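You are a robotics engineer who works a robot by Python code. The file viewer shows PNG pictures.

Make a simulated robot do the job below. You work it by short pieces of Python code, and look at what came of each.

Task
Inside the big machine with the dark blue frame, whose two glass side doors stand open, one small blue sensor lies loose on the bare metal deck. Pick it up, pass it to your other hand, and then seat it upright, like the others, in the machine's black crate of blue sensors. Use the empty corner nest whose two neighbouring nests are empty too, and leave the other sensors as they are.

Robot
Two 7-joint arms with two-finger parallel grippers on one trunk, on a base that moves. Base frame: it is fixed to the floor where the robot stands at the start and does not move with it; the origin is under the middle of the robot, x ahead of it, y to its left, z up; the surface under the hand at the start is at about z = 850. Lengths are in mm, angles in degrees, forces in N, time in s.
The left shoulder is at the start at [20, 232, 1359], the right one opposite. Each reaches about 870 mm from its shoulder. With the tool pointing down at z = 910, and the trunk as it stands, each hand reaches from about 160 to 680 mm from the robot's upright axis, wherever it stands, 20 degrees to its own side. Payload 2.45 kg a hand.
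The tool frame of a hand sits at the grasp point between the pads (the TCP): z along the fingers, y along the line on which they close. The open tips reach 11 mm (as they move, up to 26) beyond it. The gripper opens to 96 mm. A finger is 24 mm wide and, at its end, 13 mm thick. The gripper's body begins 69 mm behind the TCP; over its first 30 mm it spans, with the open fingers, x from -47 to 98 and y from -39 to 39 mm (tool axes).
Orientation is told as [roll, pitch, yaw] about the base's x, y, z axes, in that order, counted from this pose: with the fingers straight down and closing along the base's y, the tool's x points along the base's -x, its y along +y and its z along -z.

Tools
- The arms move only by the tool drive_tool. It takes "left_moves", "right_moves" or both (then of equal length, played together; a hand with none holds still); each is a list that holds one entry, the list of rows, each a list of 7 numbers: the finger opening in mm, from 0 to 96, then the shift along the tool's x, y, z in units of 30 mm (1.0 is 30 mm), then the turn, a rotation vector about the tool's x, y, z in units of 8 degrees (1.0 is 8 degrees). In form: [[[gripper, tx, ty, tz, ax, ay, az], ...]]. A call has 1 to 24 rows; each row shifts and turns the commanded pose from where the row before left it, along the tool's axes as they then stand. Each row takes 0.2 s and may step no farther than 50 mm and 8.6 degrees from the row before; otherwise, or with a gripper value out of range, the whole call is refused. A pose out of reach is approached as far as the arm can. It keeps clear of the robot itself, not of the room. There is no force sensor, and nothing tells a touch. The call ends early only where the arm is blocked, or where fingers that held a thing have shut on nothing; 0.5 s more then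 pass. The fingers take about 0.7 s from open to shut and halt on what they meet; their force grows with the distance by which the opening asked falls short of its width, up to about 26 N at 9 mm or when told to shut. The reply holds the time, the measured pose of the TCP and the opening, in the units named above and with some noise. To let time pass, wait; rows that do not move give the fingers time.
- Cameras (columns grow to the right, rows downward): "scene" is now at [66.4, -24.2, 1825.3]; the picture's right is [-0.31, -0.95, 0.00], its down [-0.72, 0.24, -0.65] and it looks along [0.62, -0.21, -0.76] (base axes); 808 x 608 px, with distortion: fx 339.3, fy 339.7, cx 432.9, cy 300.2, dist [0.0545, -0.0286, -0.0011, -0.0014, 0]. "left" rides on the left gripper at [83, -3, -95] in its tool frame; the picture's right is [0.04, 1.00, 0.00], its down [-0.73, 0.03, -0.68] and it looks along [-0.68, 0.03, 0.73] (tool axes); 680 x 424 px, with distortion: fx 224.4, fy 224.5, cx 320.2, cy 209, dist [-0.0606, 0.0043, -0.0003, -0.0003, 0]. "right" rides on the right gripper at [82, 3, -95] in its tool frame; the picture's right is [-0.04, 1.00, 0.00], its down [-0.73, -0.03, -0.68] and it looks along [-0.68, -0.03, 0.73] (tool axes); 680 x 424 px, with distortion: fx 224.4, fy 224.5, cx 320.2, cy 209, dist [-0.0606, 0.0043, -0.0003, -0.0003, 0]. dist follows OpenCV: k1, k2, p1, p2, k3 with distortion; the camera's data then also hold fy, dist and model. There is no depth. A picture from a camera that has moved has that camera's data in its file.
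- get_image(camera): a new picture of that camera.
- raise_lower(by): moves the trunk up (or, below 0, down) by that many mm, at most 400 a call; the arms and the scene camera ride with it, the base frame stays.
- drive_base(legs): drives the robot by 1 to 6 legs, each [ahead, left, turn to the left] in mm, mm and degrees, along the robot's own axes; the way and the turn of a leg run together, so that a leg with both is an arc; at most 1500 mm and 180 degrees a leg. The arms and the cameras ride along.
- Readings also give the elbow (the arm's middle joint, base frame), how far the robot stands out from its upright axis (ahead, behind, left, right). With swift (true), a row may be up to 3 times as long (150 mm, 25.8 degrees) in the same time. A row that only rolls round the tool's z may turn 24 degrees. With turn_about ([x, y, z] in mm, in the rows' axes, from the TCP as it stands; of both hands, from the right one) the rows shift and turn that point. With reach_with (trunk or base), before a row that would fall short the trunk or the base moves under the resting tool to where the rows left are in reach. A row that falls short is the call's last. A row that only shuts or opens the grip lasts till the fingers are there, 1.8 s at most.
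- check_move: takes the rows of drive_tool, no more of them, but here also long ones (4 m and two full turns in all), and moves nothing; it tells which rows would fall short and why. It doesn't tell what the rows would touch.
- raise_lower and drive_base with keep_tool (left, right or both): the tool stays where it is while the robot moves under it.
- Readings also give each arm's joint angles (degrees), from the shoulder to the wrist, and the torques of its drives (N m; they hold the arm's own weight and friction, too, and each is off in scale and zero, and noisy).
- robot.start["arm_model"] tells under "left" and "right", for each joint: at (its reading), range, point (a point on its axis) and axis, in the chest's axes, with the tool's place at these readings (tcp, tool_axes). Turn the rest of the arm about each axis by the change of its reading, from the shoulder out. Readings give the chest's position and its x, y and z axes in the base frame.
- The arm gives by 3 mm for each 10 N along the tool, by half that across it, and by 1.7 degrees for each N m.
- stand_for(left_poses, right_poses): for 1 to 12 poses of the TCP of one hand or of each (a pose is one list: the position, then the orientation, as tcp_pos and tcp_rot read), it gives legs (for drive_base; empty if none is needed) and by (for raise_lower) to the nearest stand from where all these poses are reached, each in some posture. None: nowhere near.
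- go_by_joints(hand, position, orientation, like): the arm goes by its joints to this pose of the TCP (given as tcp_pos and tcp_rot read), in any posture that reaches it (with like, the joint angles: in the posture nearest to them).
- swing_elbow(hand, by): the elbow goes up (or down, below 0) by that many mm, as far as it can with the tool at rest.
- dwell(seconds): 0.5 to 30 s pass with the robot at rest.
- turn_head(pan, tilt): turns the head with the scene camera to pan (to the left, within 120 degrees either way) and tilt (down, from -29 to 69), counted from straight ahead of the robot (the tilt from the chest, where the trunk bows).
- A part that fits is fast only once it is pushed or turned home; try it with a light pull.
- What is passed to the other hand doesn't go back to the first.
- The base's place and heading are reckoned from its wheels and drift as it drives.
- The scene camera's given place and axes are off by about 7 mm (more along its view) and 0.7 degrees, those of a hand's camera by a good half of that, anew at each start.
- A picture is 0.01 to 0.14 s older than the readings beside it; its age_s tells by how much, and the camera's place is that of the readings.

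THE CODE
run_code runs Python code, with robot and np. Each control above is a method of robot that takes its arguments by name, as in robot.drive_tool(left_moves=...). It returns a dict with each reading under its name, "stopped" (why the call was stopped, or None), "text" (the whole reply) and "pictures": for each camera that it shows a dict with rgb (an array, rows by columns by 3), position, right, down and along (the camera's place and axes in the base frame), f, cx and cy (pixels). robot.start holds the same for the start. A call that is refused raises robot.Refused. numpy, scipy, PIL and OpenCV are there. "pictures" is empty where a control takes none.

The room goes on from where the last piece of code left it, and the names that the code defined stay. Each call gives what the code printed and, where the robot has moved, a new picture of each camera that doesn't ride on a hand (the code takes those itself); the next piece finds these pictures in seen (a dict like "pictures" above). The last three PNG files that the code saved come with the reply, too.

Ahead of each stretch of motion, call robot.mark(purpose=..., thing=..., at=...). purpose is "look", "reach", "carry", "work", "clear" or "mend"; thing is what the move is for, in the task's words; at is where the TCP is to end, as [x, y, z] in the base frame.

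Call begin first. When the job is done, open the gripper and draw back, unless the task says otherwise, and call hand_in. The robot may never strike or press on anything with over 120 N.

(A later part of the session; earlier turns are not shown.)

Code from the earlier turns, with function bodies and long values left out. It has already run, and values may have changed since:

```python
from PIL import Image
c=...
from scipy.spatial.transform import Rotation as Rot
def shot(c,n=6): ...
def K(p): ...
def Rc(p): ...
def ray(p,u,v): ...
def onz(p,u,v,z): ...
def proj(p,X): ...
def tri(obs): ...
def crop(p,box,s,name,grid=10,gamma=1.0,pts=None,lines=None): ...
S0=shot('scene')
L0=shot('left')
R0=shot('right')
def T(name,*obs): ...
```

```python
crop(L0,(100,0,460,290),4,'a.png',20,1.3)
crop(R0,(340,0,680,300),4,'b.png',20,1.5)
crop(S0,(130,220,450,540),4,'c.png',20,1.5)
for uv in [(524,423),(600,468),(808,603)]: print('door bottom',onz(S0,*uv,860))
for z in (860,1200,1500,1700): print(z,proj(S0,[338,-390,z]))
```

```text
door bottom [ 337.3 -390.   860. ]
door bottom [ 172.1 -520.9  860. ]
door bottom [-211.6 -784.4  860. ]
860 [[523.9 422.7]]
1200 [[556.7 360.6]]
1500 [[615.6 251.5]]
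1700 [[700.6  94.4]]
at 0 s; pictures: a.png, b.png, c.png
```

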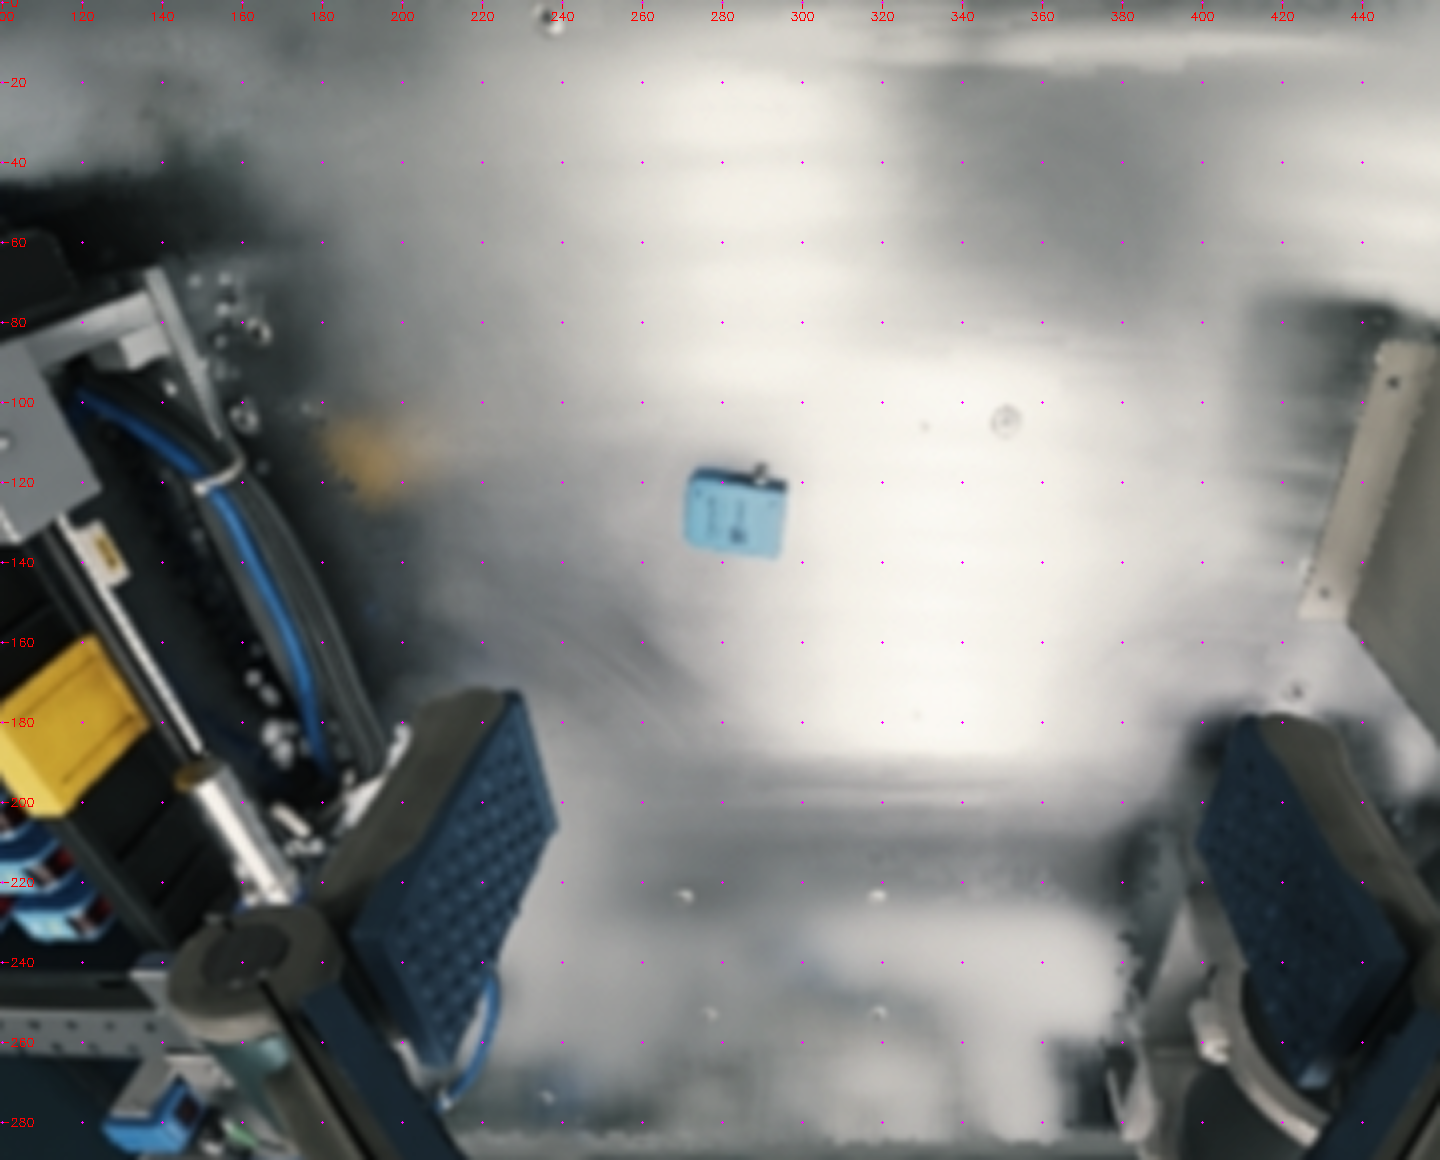

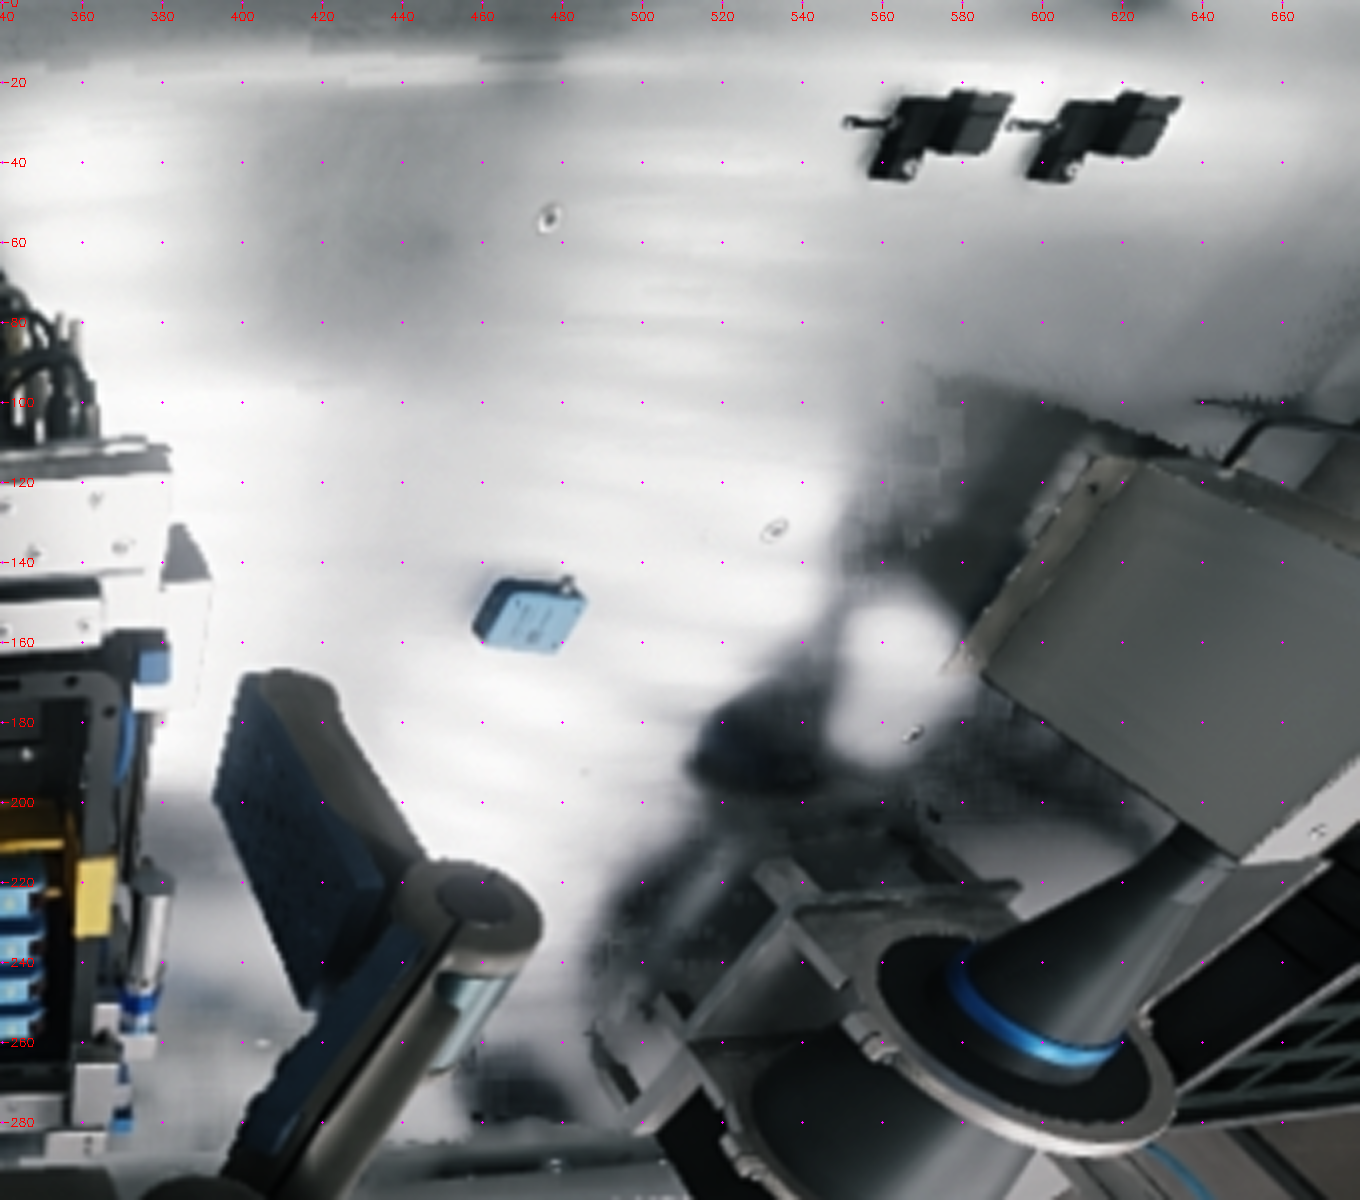

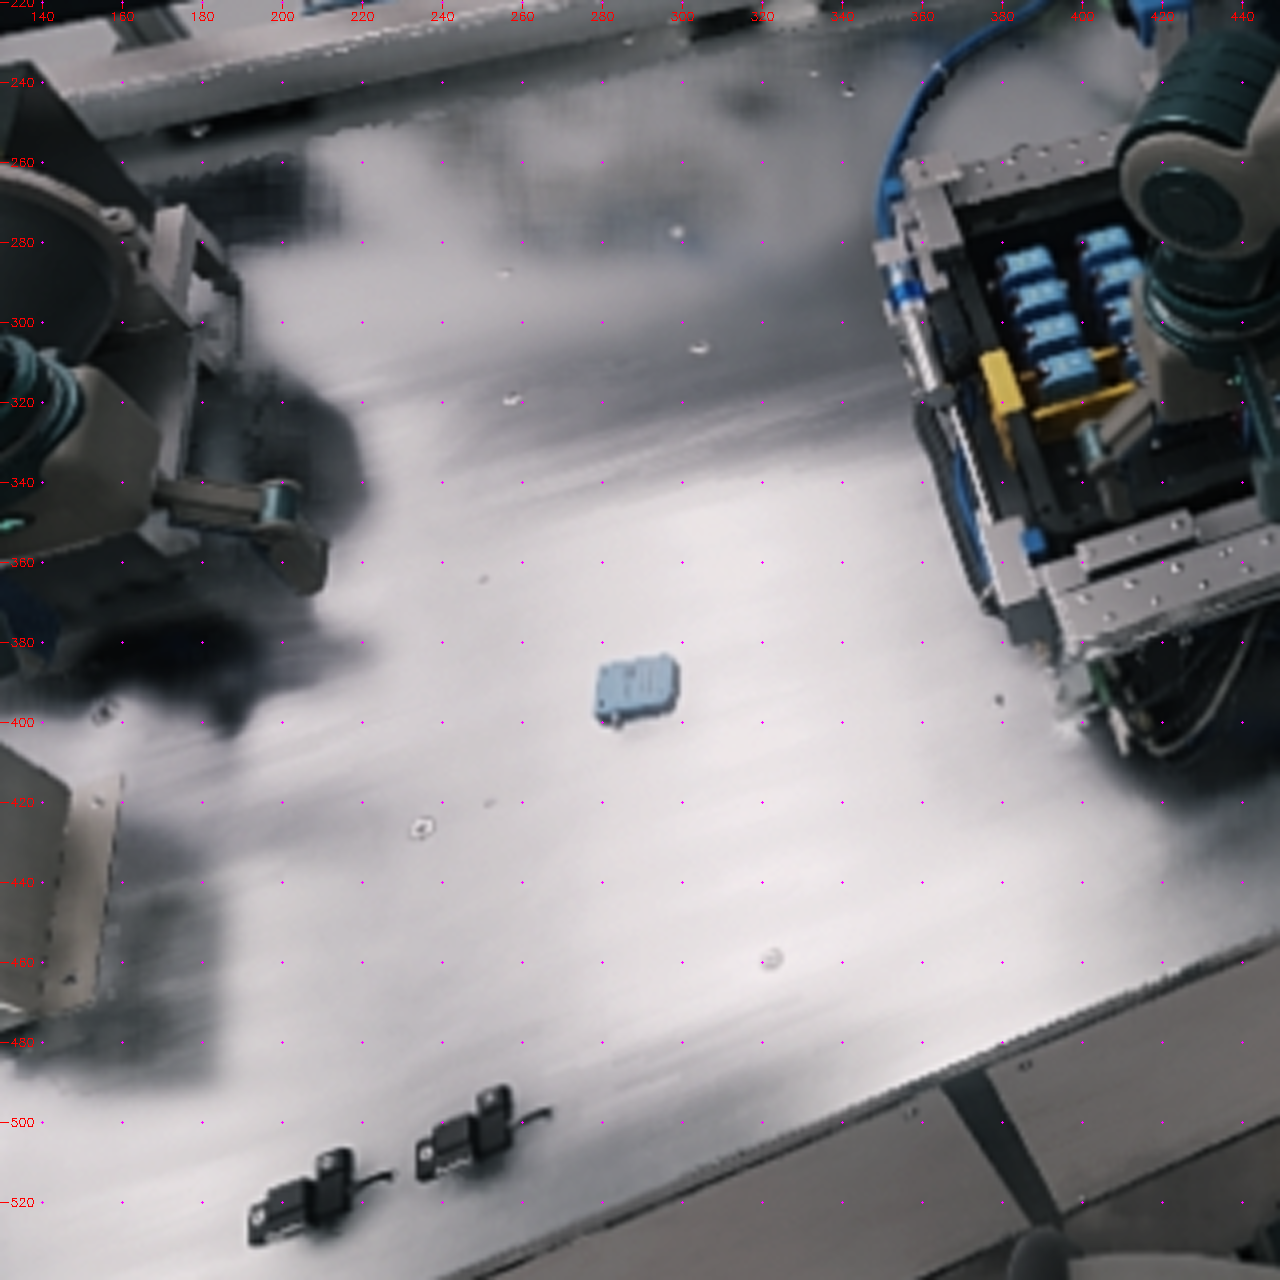

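```python
from scipy.optimize import least_squares
SH={'L0':(L0,'left'),'R0':(R0,'right'),'S0':(S0,'scene')}
OBS={
'qr':{'L0':(283.8,133.3),'R0':(472.8,158.8),'S0':(287,387.5)},
'hole1':{'L0':(274,122.7),'R0':(469,150.2),'S0':(294.7,392.5)},
'hole2':{'L0':(292.6,125.3),'R0':(483.8,151.8),'S0':(280,395.3)},
'd_1':{'L0':(351,104.8),'R0':(533.3,132),'S0':(235.2,426.5)},
'd_2':{'L0':(237,4.2),'R0':(476.8,54),'S0':(322.4,459.2)},
'd_3':{'L0':(423.5,172.5),'R0':(567.8,183),'S0':(155.5,397.7)},
'd_4':{'L0':(271,223.2),'S0':(304.4,306.3)},
'd_5':{'L0':(319,223.2),'S0':(257.3,319.2)},
'd_6':{'L0':(277.3,252.7),'S0':(298.8,277.4),'R0':(405.3,260.2)},
'd_7':{'L0':(319.5,252.5),'S0':(255.6,287.8)},
'd_8':{'L0':(330.7,106.1),'S0':(252,420.3)},
'd_9':{'L0':(328.7,178.3),'S0':(250.4,364.3),'R0':(485.8,192.4)},
'fl':{'L0':(447.8,95),'S0':(146.8,464.2),'R0':(612.7,121.2)},
'fl2':{'L0':(430.5,147.7),'S0':(154,420)},
'rimhole1':{'L0':(41.2,122),'R0':(357.4,169.8),'S0':(398.5,350)},
'rimhole2':{'L0':(58,132),'R0':(367,177.4),'S0':(391,346.7)},
'rimslot':{'L0':(24.8,123),'R0':(338.6,171.1)},
'rimslotfar':{'L0':(128,245.5),'R0':(341,268),'S0':(381,275)},
'y1':{'L0':(88.7,179),'R0':(358.8,214.5),'S0':(385.5,322.3)},
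'y2':{'L0':(115.5,204),'R0':(367,233.5),'S0':(374.3,308.3)},
'c1r3':{'L0':(80,192),'R0':(342,225.3)},
'c2r2':{'L0':(35,176),'R0':(308,214.7)},
'c3r2':{'L0':(6,176.5),'R0':(275.4,216.6)},
'c1r6':{'L0':(112,231.5),'R0':(342.3,256.7)},
'pinB':{'R0':(346.3,188.1),'S0':(397.7,337)},
'pinA':{'R0':(315,190),'S0':(418.3,330.3)},
'sw1':{'R0':(551.5,30),'S0':(266.5,497.5)},
'sw2':{'R0':(592.5,31),'S0':(226.8,513.4)},
}
CAL={c:np.zeros(6) for c in ['left','right','scene']}
def cal(p,c,e=None):
    e=CAL[c] if e is None else e
    q=dict(p); R=Rc(p); R2=R@Rot.from_rotvec(np.radians(e[:3])).as_matrix()
    q['position']=p['position']+R@e[3:]; q['right'],q['down'],q['along']=R2.T
    return q
def BA(extra=None,verbose=True,shotsig=(0.05,0.3)):
    names=[n for n in OBS if len(OBS[n])>1]; sn=list(SH)
    X0=[tri([(cal(*SH[s]),*uv) for s,uv in OBS[n].items()])[0] for n in names]
    cams=['left','right','scene']
    x0=np.r_[np.concatenate([CAL[c] for c in cams]),848,np.zeros(6*len(sn)),np.ravel(X0)]
    def f(x):
        E={c:x[6*i:6*i+6] for i,c in enumerate(cams)}; zd=x[18]; D=x[19:19+6*len(sn)].reshape(-1,6); X=x[19+6*len(sn):].reshape(-1,3)
        r=[]
        for c in cams:
            k=1 if c=='scene' else .55
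            r+=list(E[c][:3]/(0.45*k))+list(E[c][3:]/(np.array([4.5,4.5,7])*k))
        for j,s in enumerate(sn):
            p,c=SH[s]; q=cal(p,c,E[c]+D[j]); idx=[i for i,n in enumerate(names) if s in OBS[n]]
            r+=list(D[j][:3]/shotsig[0])+list(D[j][3:]/shotsig[1])
            if idx: r+=list(((proj(q,X[idx])-np.array([OBS[names[i]][s] for i in idx]))/0.4).ravel())
        r+=[(X[i,2]-zd)/0.7 for i,n in enumerate(names) if n.startswith('d_')]
        if extra: r+=list(extra(E,dict(zip(names,X)),zd))
        return np.array(r)
    s=least_squares(f,x0,loss='soft_l1',f_scale=2)
    x=s.x
    for i,c in enumerate(cams): CAL[c]=x[6*i:6*i+6]
    PT=dict(zip(names,x[19+6*len(sn):].reshape(-1,3)))
    cov=np.linalg.inv(s.jac.T@s.jac); sd=np.sqrt(np.diag(cov))
    print('cost',s.cost,len(s.fun),'deck',x[18],sd[18]); print({c:np.round(CAL[c],2).tolist() for c in CAL})
    D=x[19:19+6*len(sn)].reshape(-1,6)
    global Q
    Q={s_:cal(*SH[s_],CAL[SH[s_][1]]+D[j]) for j,s_ in enumerate(sn)}
    if verbose:
        for i,n in enumerate(names): print(n,PT[n],sd[19+6*len(sn)+3*i:][:3],round(max(np.linalg.norm(proj(Q[s_],PT[n])[0]-uv) for s_,uv in OBS[n].items()),1))
    return PT
PT=BA()
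R00=np.diag([-1.,1,-1])
def Rm(rpy): return Rot.from_euler('xyz',rpy,degrees=True).as_matrix()@R00
def rpy(R): return Rot.from_matrix(R@R00.T).as_euler('xyz',degrees=True)
def row(p0,R0_,p1,R1,g):
    return [float(g)]+list(map(float,R0_.T@(np.array(p1,float)-p0)/30))+list(map(float,Rot.from_matrix(R0_.T@R1).as_rotvec(degrees=True)/8))
st=robot.start
pl=np.array(st['left_tcp_pos']);Rl=Rm(st['left_tcp_rot'])
a=np.array([638,235,1000.]);b=np.array([638,235,872.]);Rg=Rm([0,0,83])
print(robot.check_move(left_moves=[[row(pl,Rl,a,Rg,70),row(a,Rg,b,Rg,70)]])['text'])
```

```text
cost 17.45487464153344 185 deck 842.7793768020682 5.4391339846273095
{'left': [0.06, -0.03, 0.23, 0.01, -0.67, 5.42], 'right': [-0.33, 0.31, -0.08, -0.03, 2.23, -4.94], 'scene': [-0.35, 0.12, 0.01, 1.09, 5.03, -0.22]}
qr [644.9 238.7 866.9] [4.1 2.7 5.4] 0.2
hole1 [620.5 218.4 866.9] [3.9 2.6 5.3] 0.1
hole2 [625.3 259.5 867. ] [4.  2.8 5.4] 0.1
d_1 [583.  388.3 842.8] [3.9 3.4 5.5] 0.2
d_2 [415.1 166.8 843. ] [3.2 2.4 5.4] 0.2
d_3 [750.6 612.  842.7] [5.1 5.1 5.5] 0.4
d_4 [972.3 169.5 842.7] [6.6 3.2 5.5] 0.5
d_5 [964.4 330.6 842.8] [6.5 3.6 5.5] 0.1
d_6 [1133.2  176.8  842.8] [7.8 3.4 5.5] 0.1
d_7 [1126.1  337.1  842.7] [7.9 4.  5.5] 0.3
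d_8 [587.3 343.8 842.8] [3.9 3.2 5.5] 0.3
d_9 [781.1 351.3 842.7] [5.1 3.4 5.5] 0.4
fl [550.2 599.2 843.4] [4.  5.  6.1] 0.4
fl2 [680.  608.  836.7] [ 8.7  9.6 15. ] 0.1
rimhole1 [ 544.9  -93.3 1057.2] [3.4 2.3 4.1] 0.3
rimhole2 [ 560.8  -76.3 1057.2] [3.5 2.3 4.1] 0.3
rimslot [ 546.2 -123.8 1056.9] [3.4 2.5 4.1] 0.3
rimslotfar [ 833.6 -111.5 1056.7] [5.1 2.8 4.3] 0.6
y1 [ 647.7  -82.4 1056.2] [3.9 2.4 4.1] 0.7
y2 [ 702.7  -61.6 1059.1] [4.2 2.4 4.1] 0.3
c1r3 [ 674.1 -114.8 1060.3] [4.1 2.6 4.2] 0.3
c2r2 [ 639.7 -180.4 1061.3] [4.  2.9 4.2] 0.0
c3r2 [ 640.9 -242.9 1062.6] [4.1 3.2 4.3] 0.1
c1r6 [ 777.2 -111.1 1063.8] [4.7 2.8 4.2] 0.2
pinB [ 613.  -105.1 1017.6] [6.  2.5 7.6] 0.1
pinA [ 615.5 -166.7 1018. ] [ 8.8  2.9 11.2] 0.4
sw1 [369.7 307.3 841.2] [3.2 3.3 5.8] 0.2
sw2 [366.2 398.8 840.4] [3.2 3.7 5.8] 0.2
left hand would fall short: row 2 (row 2: the arm is stretched; short by 32.0 mm and 0.0 degrees; the last pose is in reach with the trunk moved by -50.0 mm; with reach_with the robot looks for a place from which the rows are in reach)
at 0 s; pictures: scene
```

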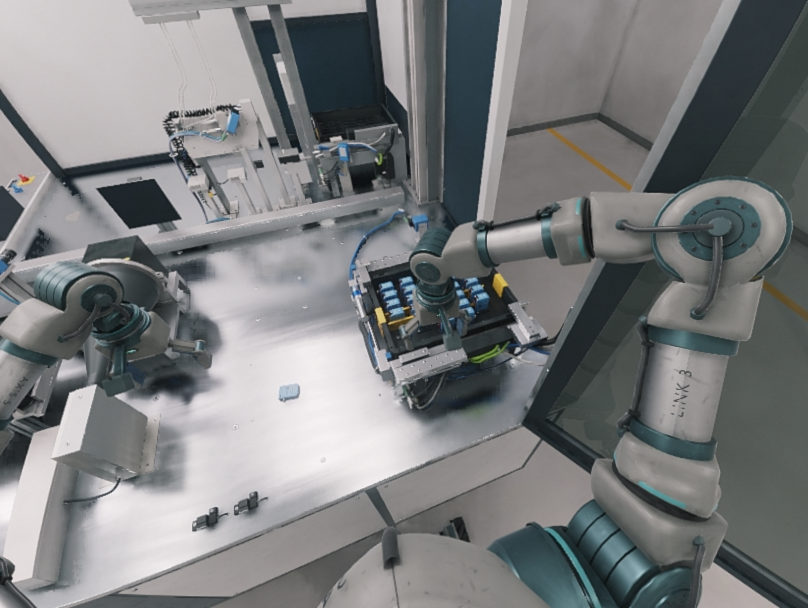

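```python
from scipy.spatial.transform import Slerp
def state(n=4):
    rs=[robot.get_image(camera='left') for i in range(n)]
    o={}
    for h in ['left','right']:
        o[h]=(np.mean([r[h+'_tcp_pos'] for r in rs],0),Rot.from_matrix([Rm(r[h+'_tcp_rot']) for r in rs]).mean().as_matrix(),np.mean([r[h+'_finger_gap'] for r in rs]))
    return o
def ease(n):
    t=np.arange(1,n+1)/n; return 0.35*t+0.65*(3*t*t-2*t**3)
def path(p0,R0_,p1,R1,n,g,via=None,rs=(0,1)):
    C=[np.array(p0,float)]+[np.array(v,float) for v in (via or [])]+[np.array(p1,float)]
    def bez(t):
        c=C
        while len(c)>1: c=[a*(1-t)+b*t for a,b in zip(c[:-1],c[1:])]
        return c[0]
    tt=np.linspace(0,1,200); B=np.array([bez(t) for t in tt]); L=np.r_[0,np.cumsum(np.linalg.norm(np.diff(B,axis=0),axis=1))]+tt*1e-6
    sl=Slerp([0,1],Rot.from_matrix([R0_,R1])); rows=[]; p,R=C[0],R0_
    for i,s in enumerate(ease(n)):
        q=bez(np.interp(s*L[-1],L,tt)); Rn=sl(np.clip((s-rs[0])/(rs[1]-rs[0]),0,1)).as_matrix()
        rows.append(row(p,R,q,Rn,g[i] if hasattr(g,'__len__') else g)); p,R=q,Rn
    a=np.array(rows); assert np.linalg.norm(a[:,1:4],axis=1).max()*30<49.9 and np.linalg.norm(a[:,4:],axis=1).max()*8<8.59,(np.linalg.norm(a[:,1:4],axis=1).max()*30,np.linalg.norm(a[:,4:],axis=1).max()*8)
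    return rows
s=state()
lm=path(*s['left'][:2],[637,230,1040],Rm([0,0,83.3]),14,70)
rm=path(*s['right'][:2],[590,45,1320],Rm([45,0,0]),14,50)
print(Rm([45,0,0])[:,2])
c=robot.check_move(left_moves=[lm],right_moves=[rm]);print(c['text'])
if 'short' not in c['text']:
    robot.mark(purpose='reach',thing='loose blue sensor',at=[637,230,960])
    r=robot.drive_tool(left_moves=[lm],right_moves=[rm]);print(r['text'])
    L1=shot('left');R1=shot('right');S1=shot('scene')
    crop(L1,(0,0,680,424),2,'a.png',0);crop(R1,(0,0,680,424),2,'b.png',0)
```

```text
Traceback (most recent call last):
  File "code8", line 24, in <module>
    s=state()
  File "code8", line 7, in state
    o[h]=(np.mean([r[h+'_tcp_pos'] for r in rs],0),Rot.from_matrix([Rm(r[h+'_tcp_rot']) for r in rs]).mean().as_matrix(),np.mean([r[h+'_finger_gap'] for r in rs]))
                   ~^^^^^^^^^^^^^^
KeyError: 'left_tcp_pos'
at 0 s; pictures: none, as the robot has not moved
```

```python
r=robot.get_image(camera='left');print({k:v for k,v in r.items() if k!='pictures'})
print([a for a in dir(robot) if not a.startswith('_')])
CMD={h:(np.array(robot.start[h+'_tcp_pos']),Rm(robot.start[h+'_tcp_rot'])) for h in ['left','right']}
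lm=path(*CMD['left'],[637,230,1040],Rm([0,0,83.3]),14,70)
rm=path(*CMD['right'],[590,45,1320],Rm([45,0,0]),14,50)
print(Rm([45,0,0])[:,2])
c=robot.check_move(left_moves=[lm],right_moves=[rm]);print(c)
```

```text
{'stopped': None, 'text': 'taken', 'taken': ''}
['Refused', 'start']
[ 0.   0.7 -0.7]
{'stopped': None, 'text': 'every row is in reach', 'every row is in reach': '', 'pictures': {}}
at 0 s; pictures: scene
```

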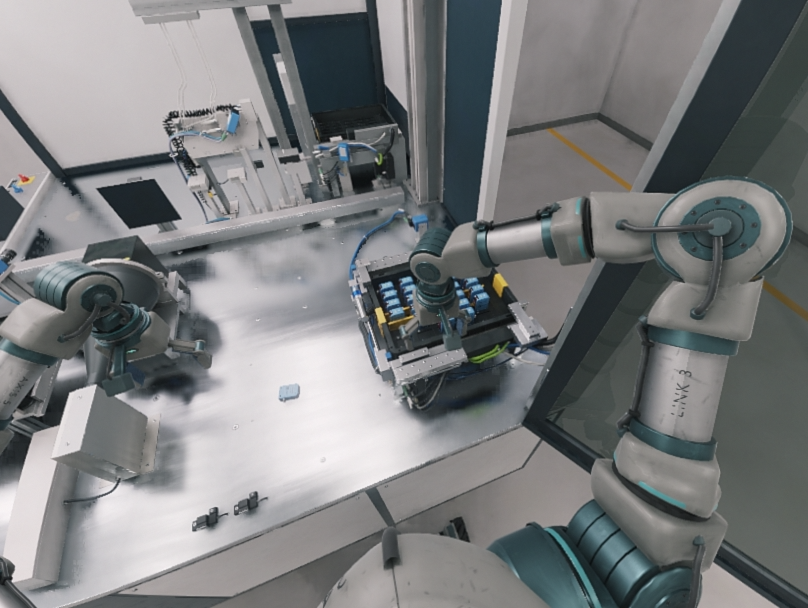

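```python
robot.mark(purpose='reach',thing='loose blue sensor',at=[637,230,960])
r=robot.drive_tool(left_moves=[lm],right_moves=[rm]);print(r['text'])
L1=shot('left');R1=shot('right');S1=shot('scene');r1=r
crop(L1,(0,0,680,424),2,'a.png',0);crop(R1,(0,0,680,424),2,'b.png',0);crop(S1,(345,240,545,400),7,'c.png',10,0.6)
```

```text
time: 1.1
left_tcp_pos: [511.6, 308.9, 1253.0]
left_tcp_rot: [-0.3, 0.0, 6.5]
left_finger_gap: 69.7
left_joint angles: [94.6, 51.5, -79.5, 90.8, -86.7, 103.9, -133.4]
left_joint torques: [14.19, -1.15, 5.94, -2.64, 0.27, 0.24, 0.13]
left_elbow: [254.9, 481.8, 1385.0]
right_tcp_pos: [439.4, -136.3, 1273.1]
right_tcp_rot: [3.2, -0.4, -0.1]
right_finger_gap: 49.9
right_joint angles: [140.2, 28.0, -134.9, 107.3, 131.5, -64.3, 52.4]
right_joint torques: [12.81, -2.17, 7.78, -3.57, 0.1, -0.12, -0.01]
right_elbow: [237.8, -372.8, 1585.2]
left joints allow a turn about the tool's z of: [30.0, -300.0]
right joints allow a turn about the tool's z of: [130.0, -240.0]
trunk travel left (down, up): [-527.0, 40.0]
robot x, y, heading: [-1.0, -1.1, 0.2]
stands out: [565.0, 275.0, 558.0, 449.0]
chest position: [0.9, 2.3, 1358.6]
chest axes: [[1.0, -0.0002, -0.0017], [0.0002, 1.0, -0.0016], [0.0017, 0.0016, 1.0]]
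head pan, tilt: [-18.4, 49.0]
stopped in row 4 (right hand): the arm was blocked; the commanded pose is now the measured one
at 1 s; pictures: scene, a.png, b.png, c.png
```

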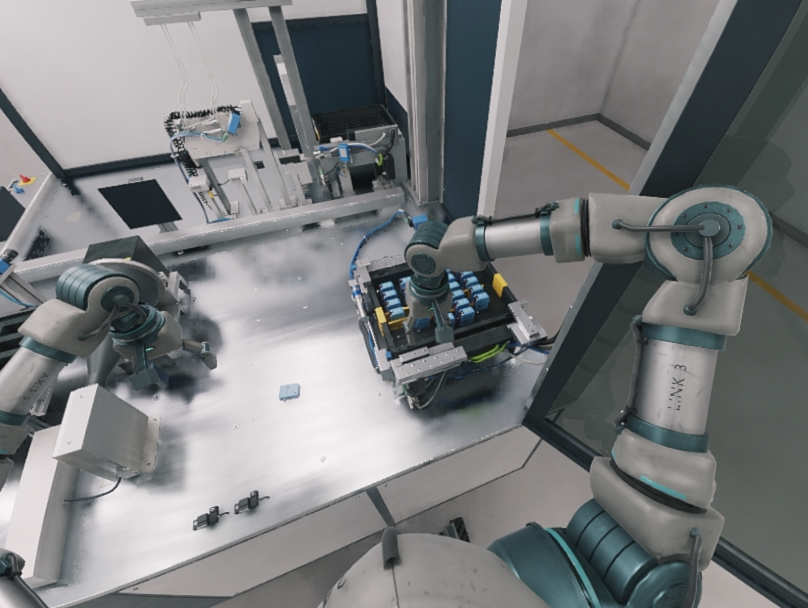

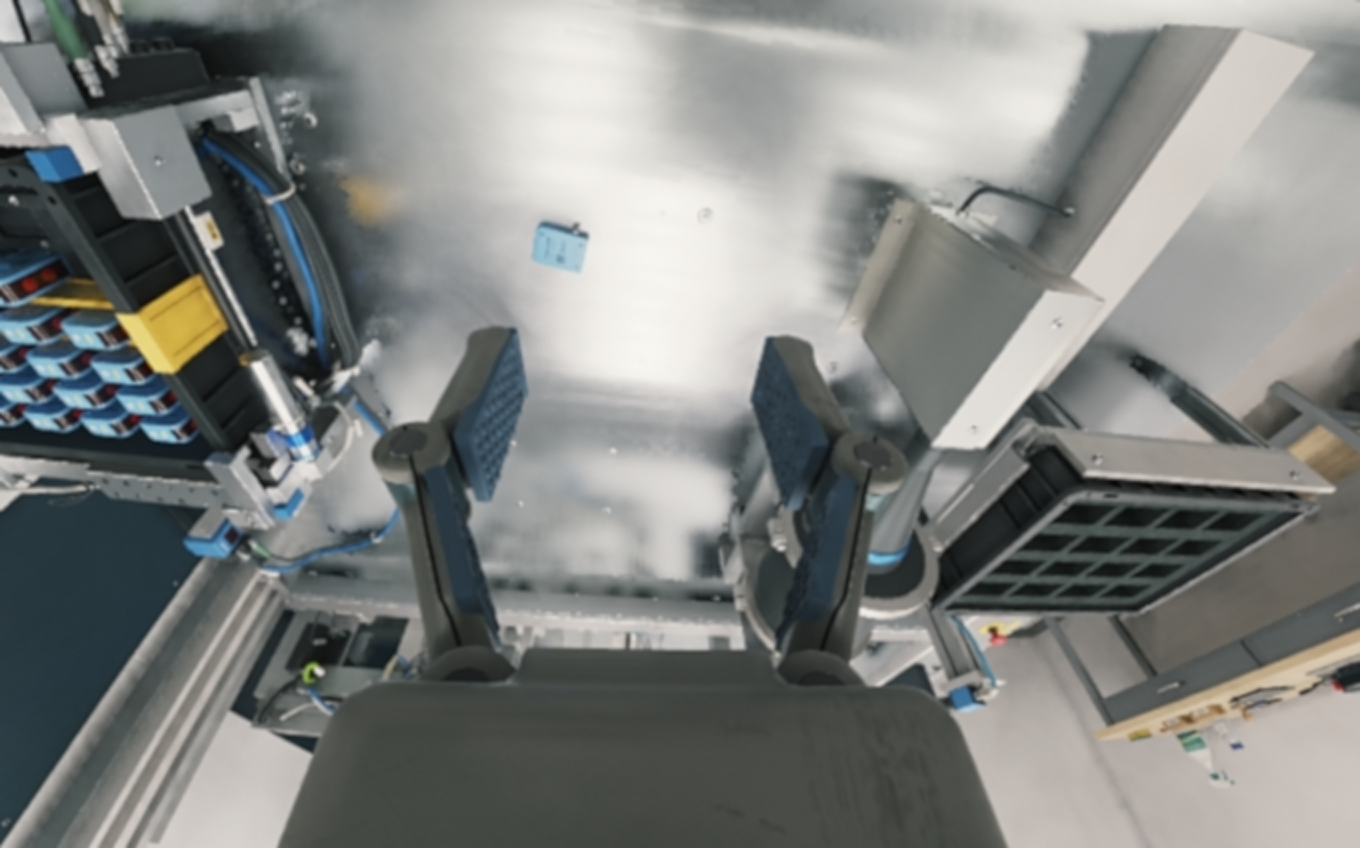

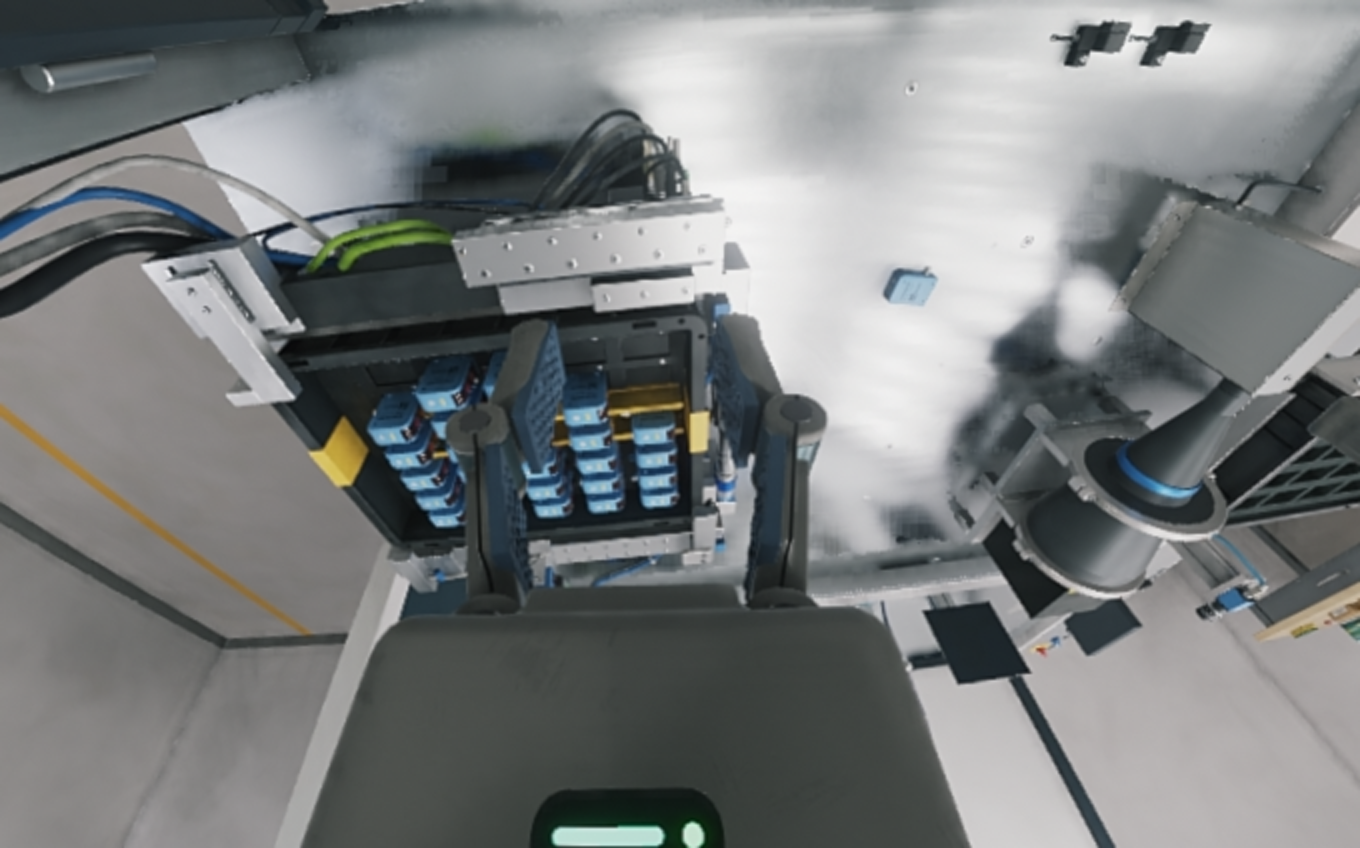

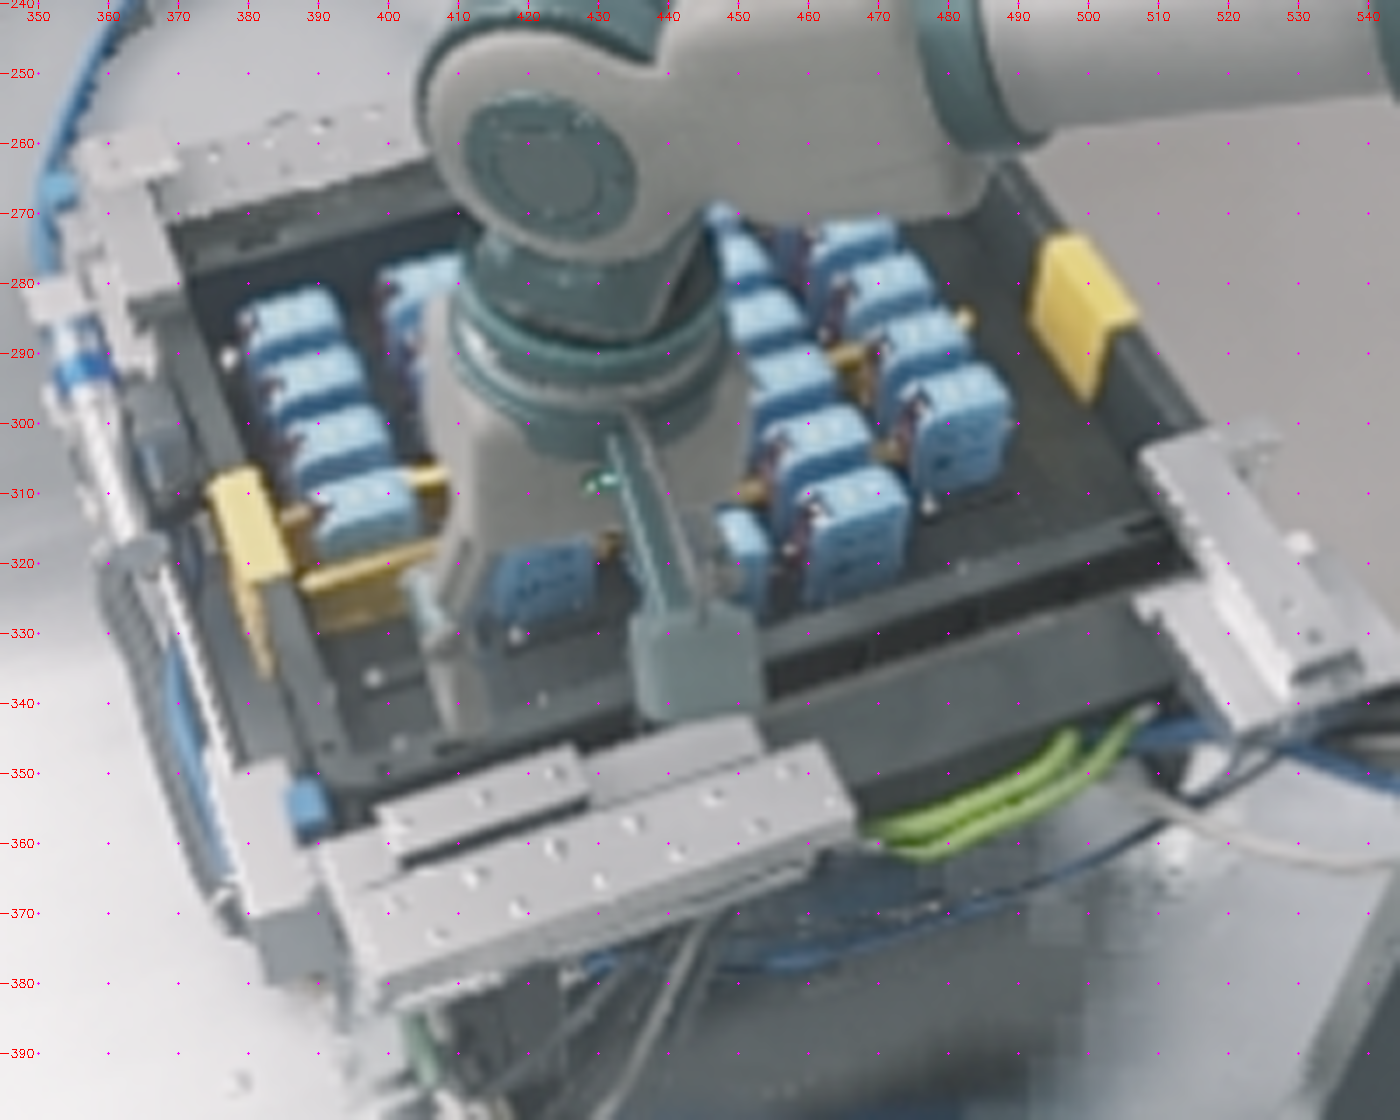

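```python
robot.mark(purpose='look',thing='free floor left of the robot, away from the glass door',at=r['left_tcp_pos'])
r=robot.turn_head(pan=65,tilt=55);print(r['text'])
Sl=shot('scene',3)
pts=proj(Sl,[[x,y,0] for x in (-300,0,300) for y in (300,450,600)])
crop(Sl,(0,0,808,608),2,'a.png',0,pts=pts)
print('wheel',onz(S0,455,525,100))
d=np.abs(S1['rgb'].astype(int)-S0['rgb']).sum(2).clip(0,255).astype(np.uint8);Image.fromarray(d).save('b.png')
```

```text
time: 3.1
left_tcp_pos: [511.4, 308.9, 1253.2]
left_tcp_rot: [-0.3, 0.0, 6.5]
left_finger_gap: 69.7
left_joint angles: [94.6, 51.4, -79.5, 90.7, -86.7, 103.9, -133.5]
left_joint torques: [14.03, -0.68, 5.9, -2.26, 0.26, 0.19, 0.1]
left_elbow: [254.9, 481.8, 1385.0]
right_tcp_pos: [439.4, -136.3, 1273.1]
right_tcp_rot: [3.2, -0.4, -0.1]
right_finger_gap: 50.3
right_joint angles: [140.1, 27.9, -134.9, 107.2, 131.5, -64.3, 52.4]
right_joint torques: [11.63, -2.94, 7.88, -3.79, -0.02, -0.06, 0.0]
right_elbow: [238.6, -376.0, 1583.7]
trunk travel left (down, up): [-527.0, 40.0]
robot x, y, heading: [-0.9, -1.2, 0.2]
stands out: [565.0, 276.0, 557.0, 449.0]
chest position: [0.5, 1.8, 1358.7]
chest axes: [[1.0, 0.0, -0.0013], [0.0, 1.0, -0.0013], [0.0013, 0.0013, 1.0]]
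head pan, tilt: [64.9, 55.0]
wheel [ 257.8 -191.1  100. ]
at 3 s; pictures: scene, a.png, b.png
```

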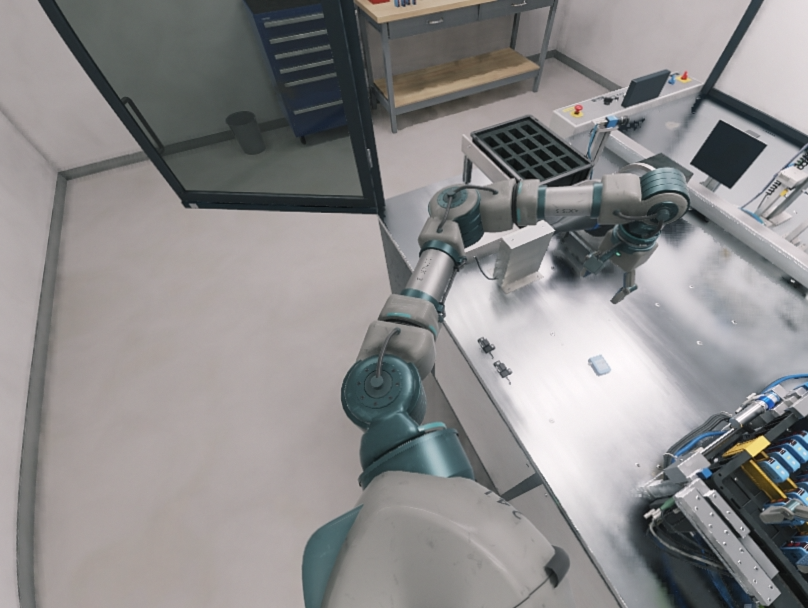

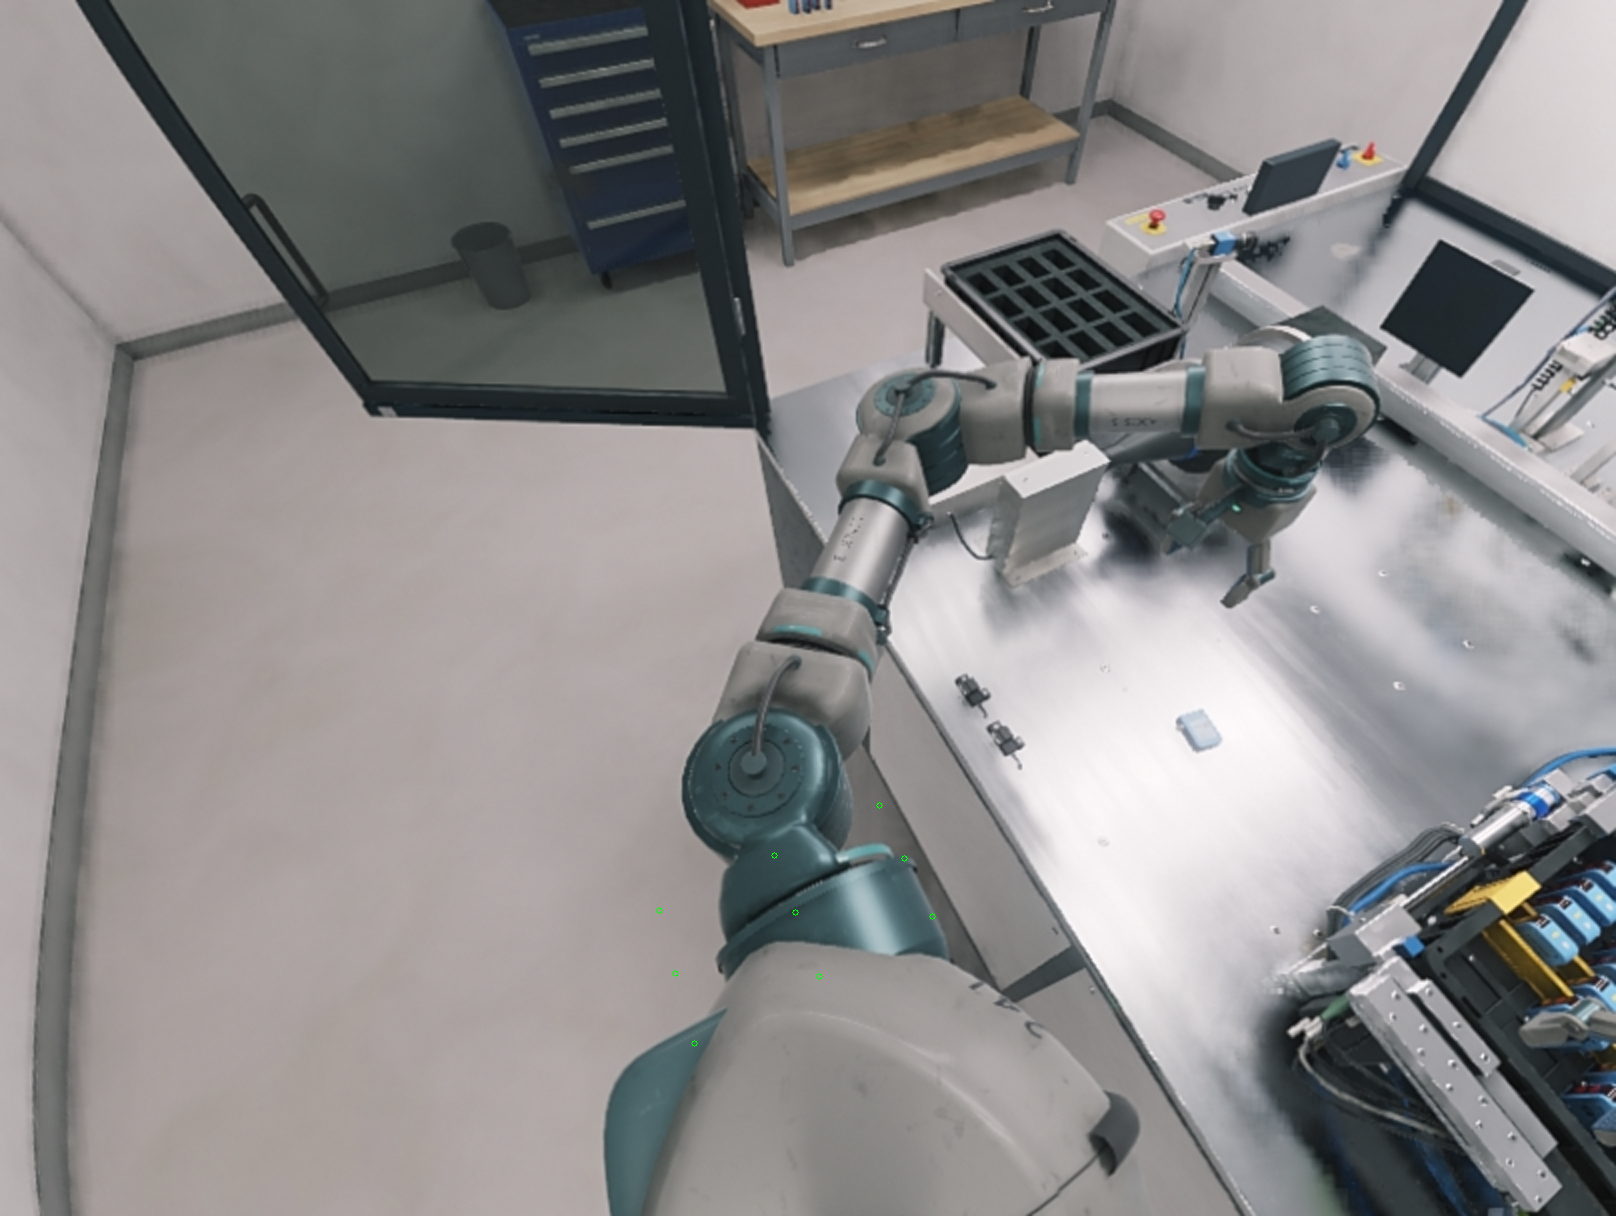

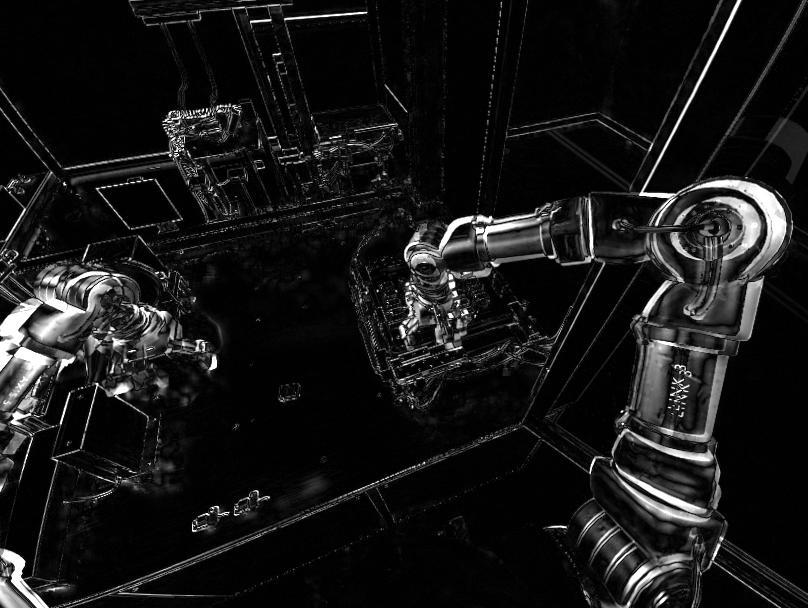

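```python
robot.mark(purpose='mend',thing='room between the right elbow and the glass door',at=[504,449,1253])
r=robot.drive_base(legs=[[-7,140,0]]);print(r['text'])
r=robot.turn_head(pan=-14,tilt=50);print(r['text'])
L2=shot('left');R2=shot('right');S2=shot('scene');r2=r
for q,c,n in [(L2,'left','a.png'),(R2,'right','b.png'),(S2,'scene','c.png')]:
    crop(q,(0,0,q['rgb'].shape[1],q['rgb'].shape[0]),2,n,0,pts=proj(cal(q,c),list(PT.values())))
```

```text
time: 5.0
left_tcp_pos: [507.7, 449.9, 1251.9]
left_tcp_rot: [-0.2, 0.3, 6.6]
left_finger_gap: 69.7
left_joint angles: [94.6, 51.7, -79.5, 91.0, -86.7, 104.0, -133.3]
left_joint torques: [13.85, -1.61, 6.09, -2.0, 0.36, 0.15, 0.13]
left_elbow: [249.7, 624.8, 1383.7]
right_tcp_pos: [433.1, 6.1, 1272.6]
right_tcp_rot: [3.2, -0.4, 0.0]
right_finger_gap: 49.7
right_joint angles: [140.4, 28.0, -134.8, 107.7, 131.5, -64.0, 52.7]
right_joint torques: [14.51, -0.05, 6.53, -3.56, -0.11, 0.0, -0.01]
right_elbow: [228.5, -234.2, 1585.6]
trunk travel left (down, up): [-526.0, 40.0]
robot x, y, heading: [-6.8, 141.4, -0.2]
stands out: [569.0, 282.0, 559.0, 448.0]
chest position: [-1.0, 143.2, 1359.9]
chest axes: [[1.0, -0.0011, -0.005], [0.0011, 1.0, -0.002], [0.005, 0.002, 1.0]]
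head pan, tilt: [64.9, 55.0]
time: 7.0
left_tcp_pos: [507.4, 451.1, 1252.1]
left_tcp_rot: [-0.1, 0.3, 6.5]
left_finger_gap: 69.7
left_joint angles: [94.6, 51.7, -79.5, 91.0, -86.7, 104.0, -133.4]
left_joint torques: [14.05, -1.03, 6.03, -2.27, 0.26, 0.18, 0.11]
left_elbow: [249.7, 624.8, 1383.7]
right_tcp_pos: [432.9, 5.9, 1272.5]
right_tcp_rot: [3.3, -0.4, 0.0]
right_finger_gap: 49.7
right_joint angles: [140.3, 28.0, -134.7, 107.7, 131.5, -64.0, 52.8]
right_joint torques: [14.81, -1.11, 7.29, -2.77, 0.05, -0.04, -0.02]
right_elbow: [227.6, -234.1, 1585.8]
trunk travel left (down, up): [-526.0, 40.0]
robot x, y, heading: [-6.7, 141.7, -0.2]
stands out: [569.0, 283.0, 558.0, 450.0]
chest position: [-1.2, 142.9, 1357.8]
chest axes: [[1.0, -0.0011, -0.0049], [0.0011, 1.0, -0.001], [0.0049, 0.001, 1.0]]
head pan, tilt: [-13.9, 50.0]
at 7 s; pictures: scene, a.png, b.png, c.png
```

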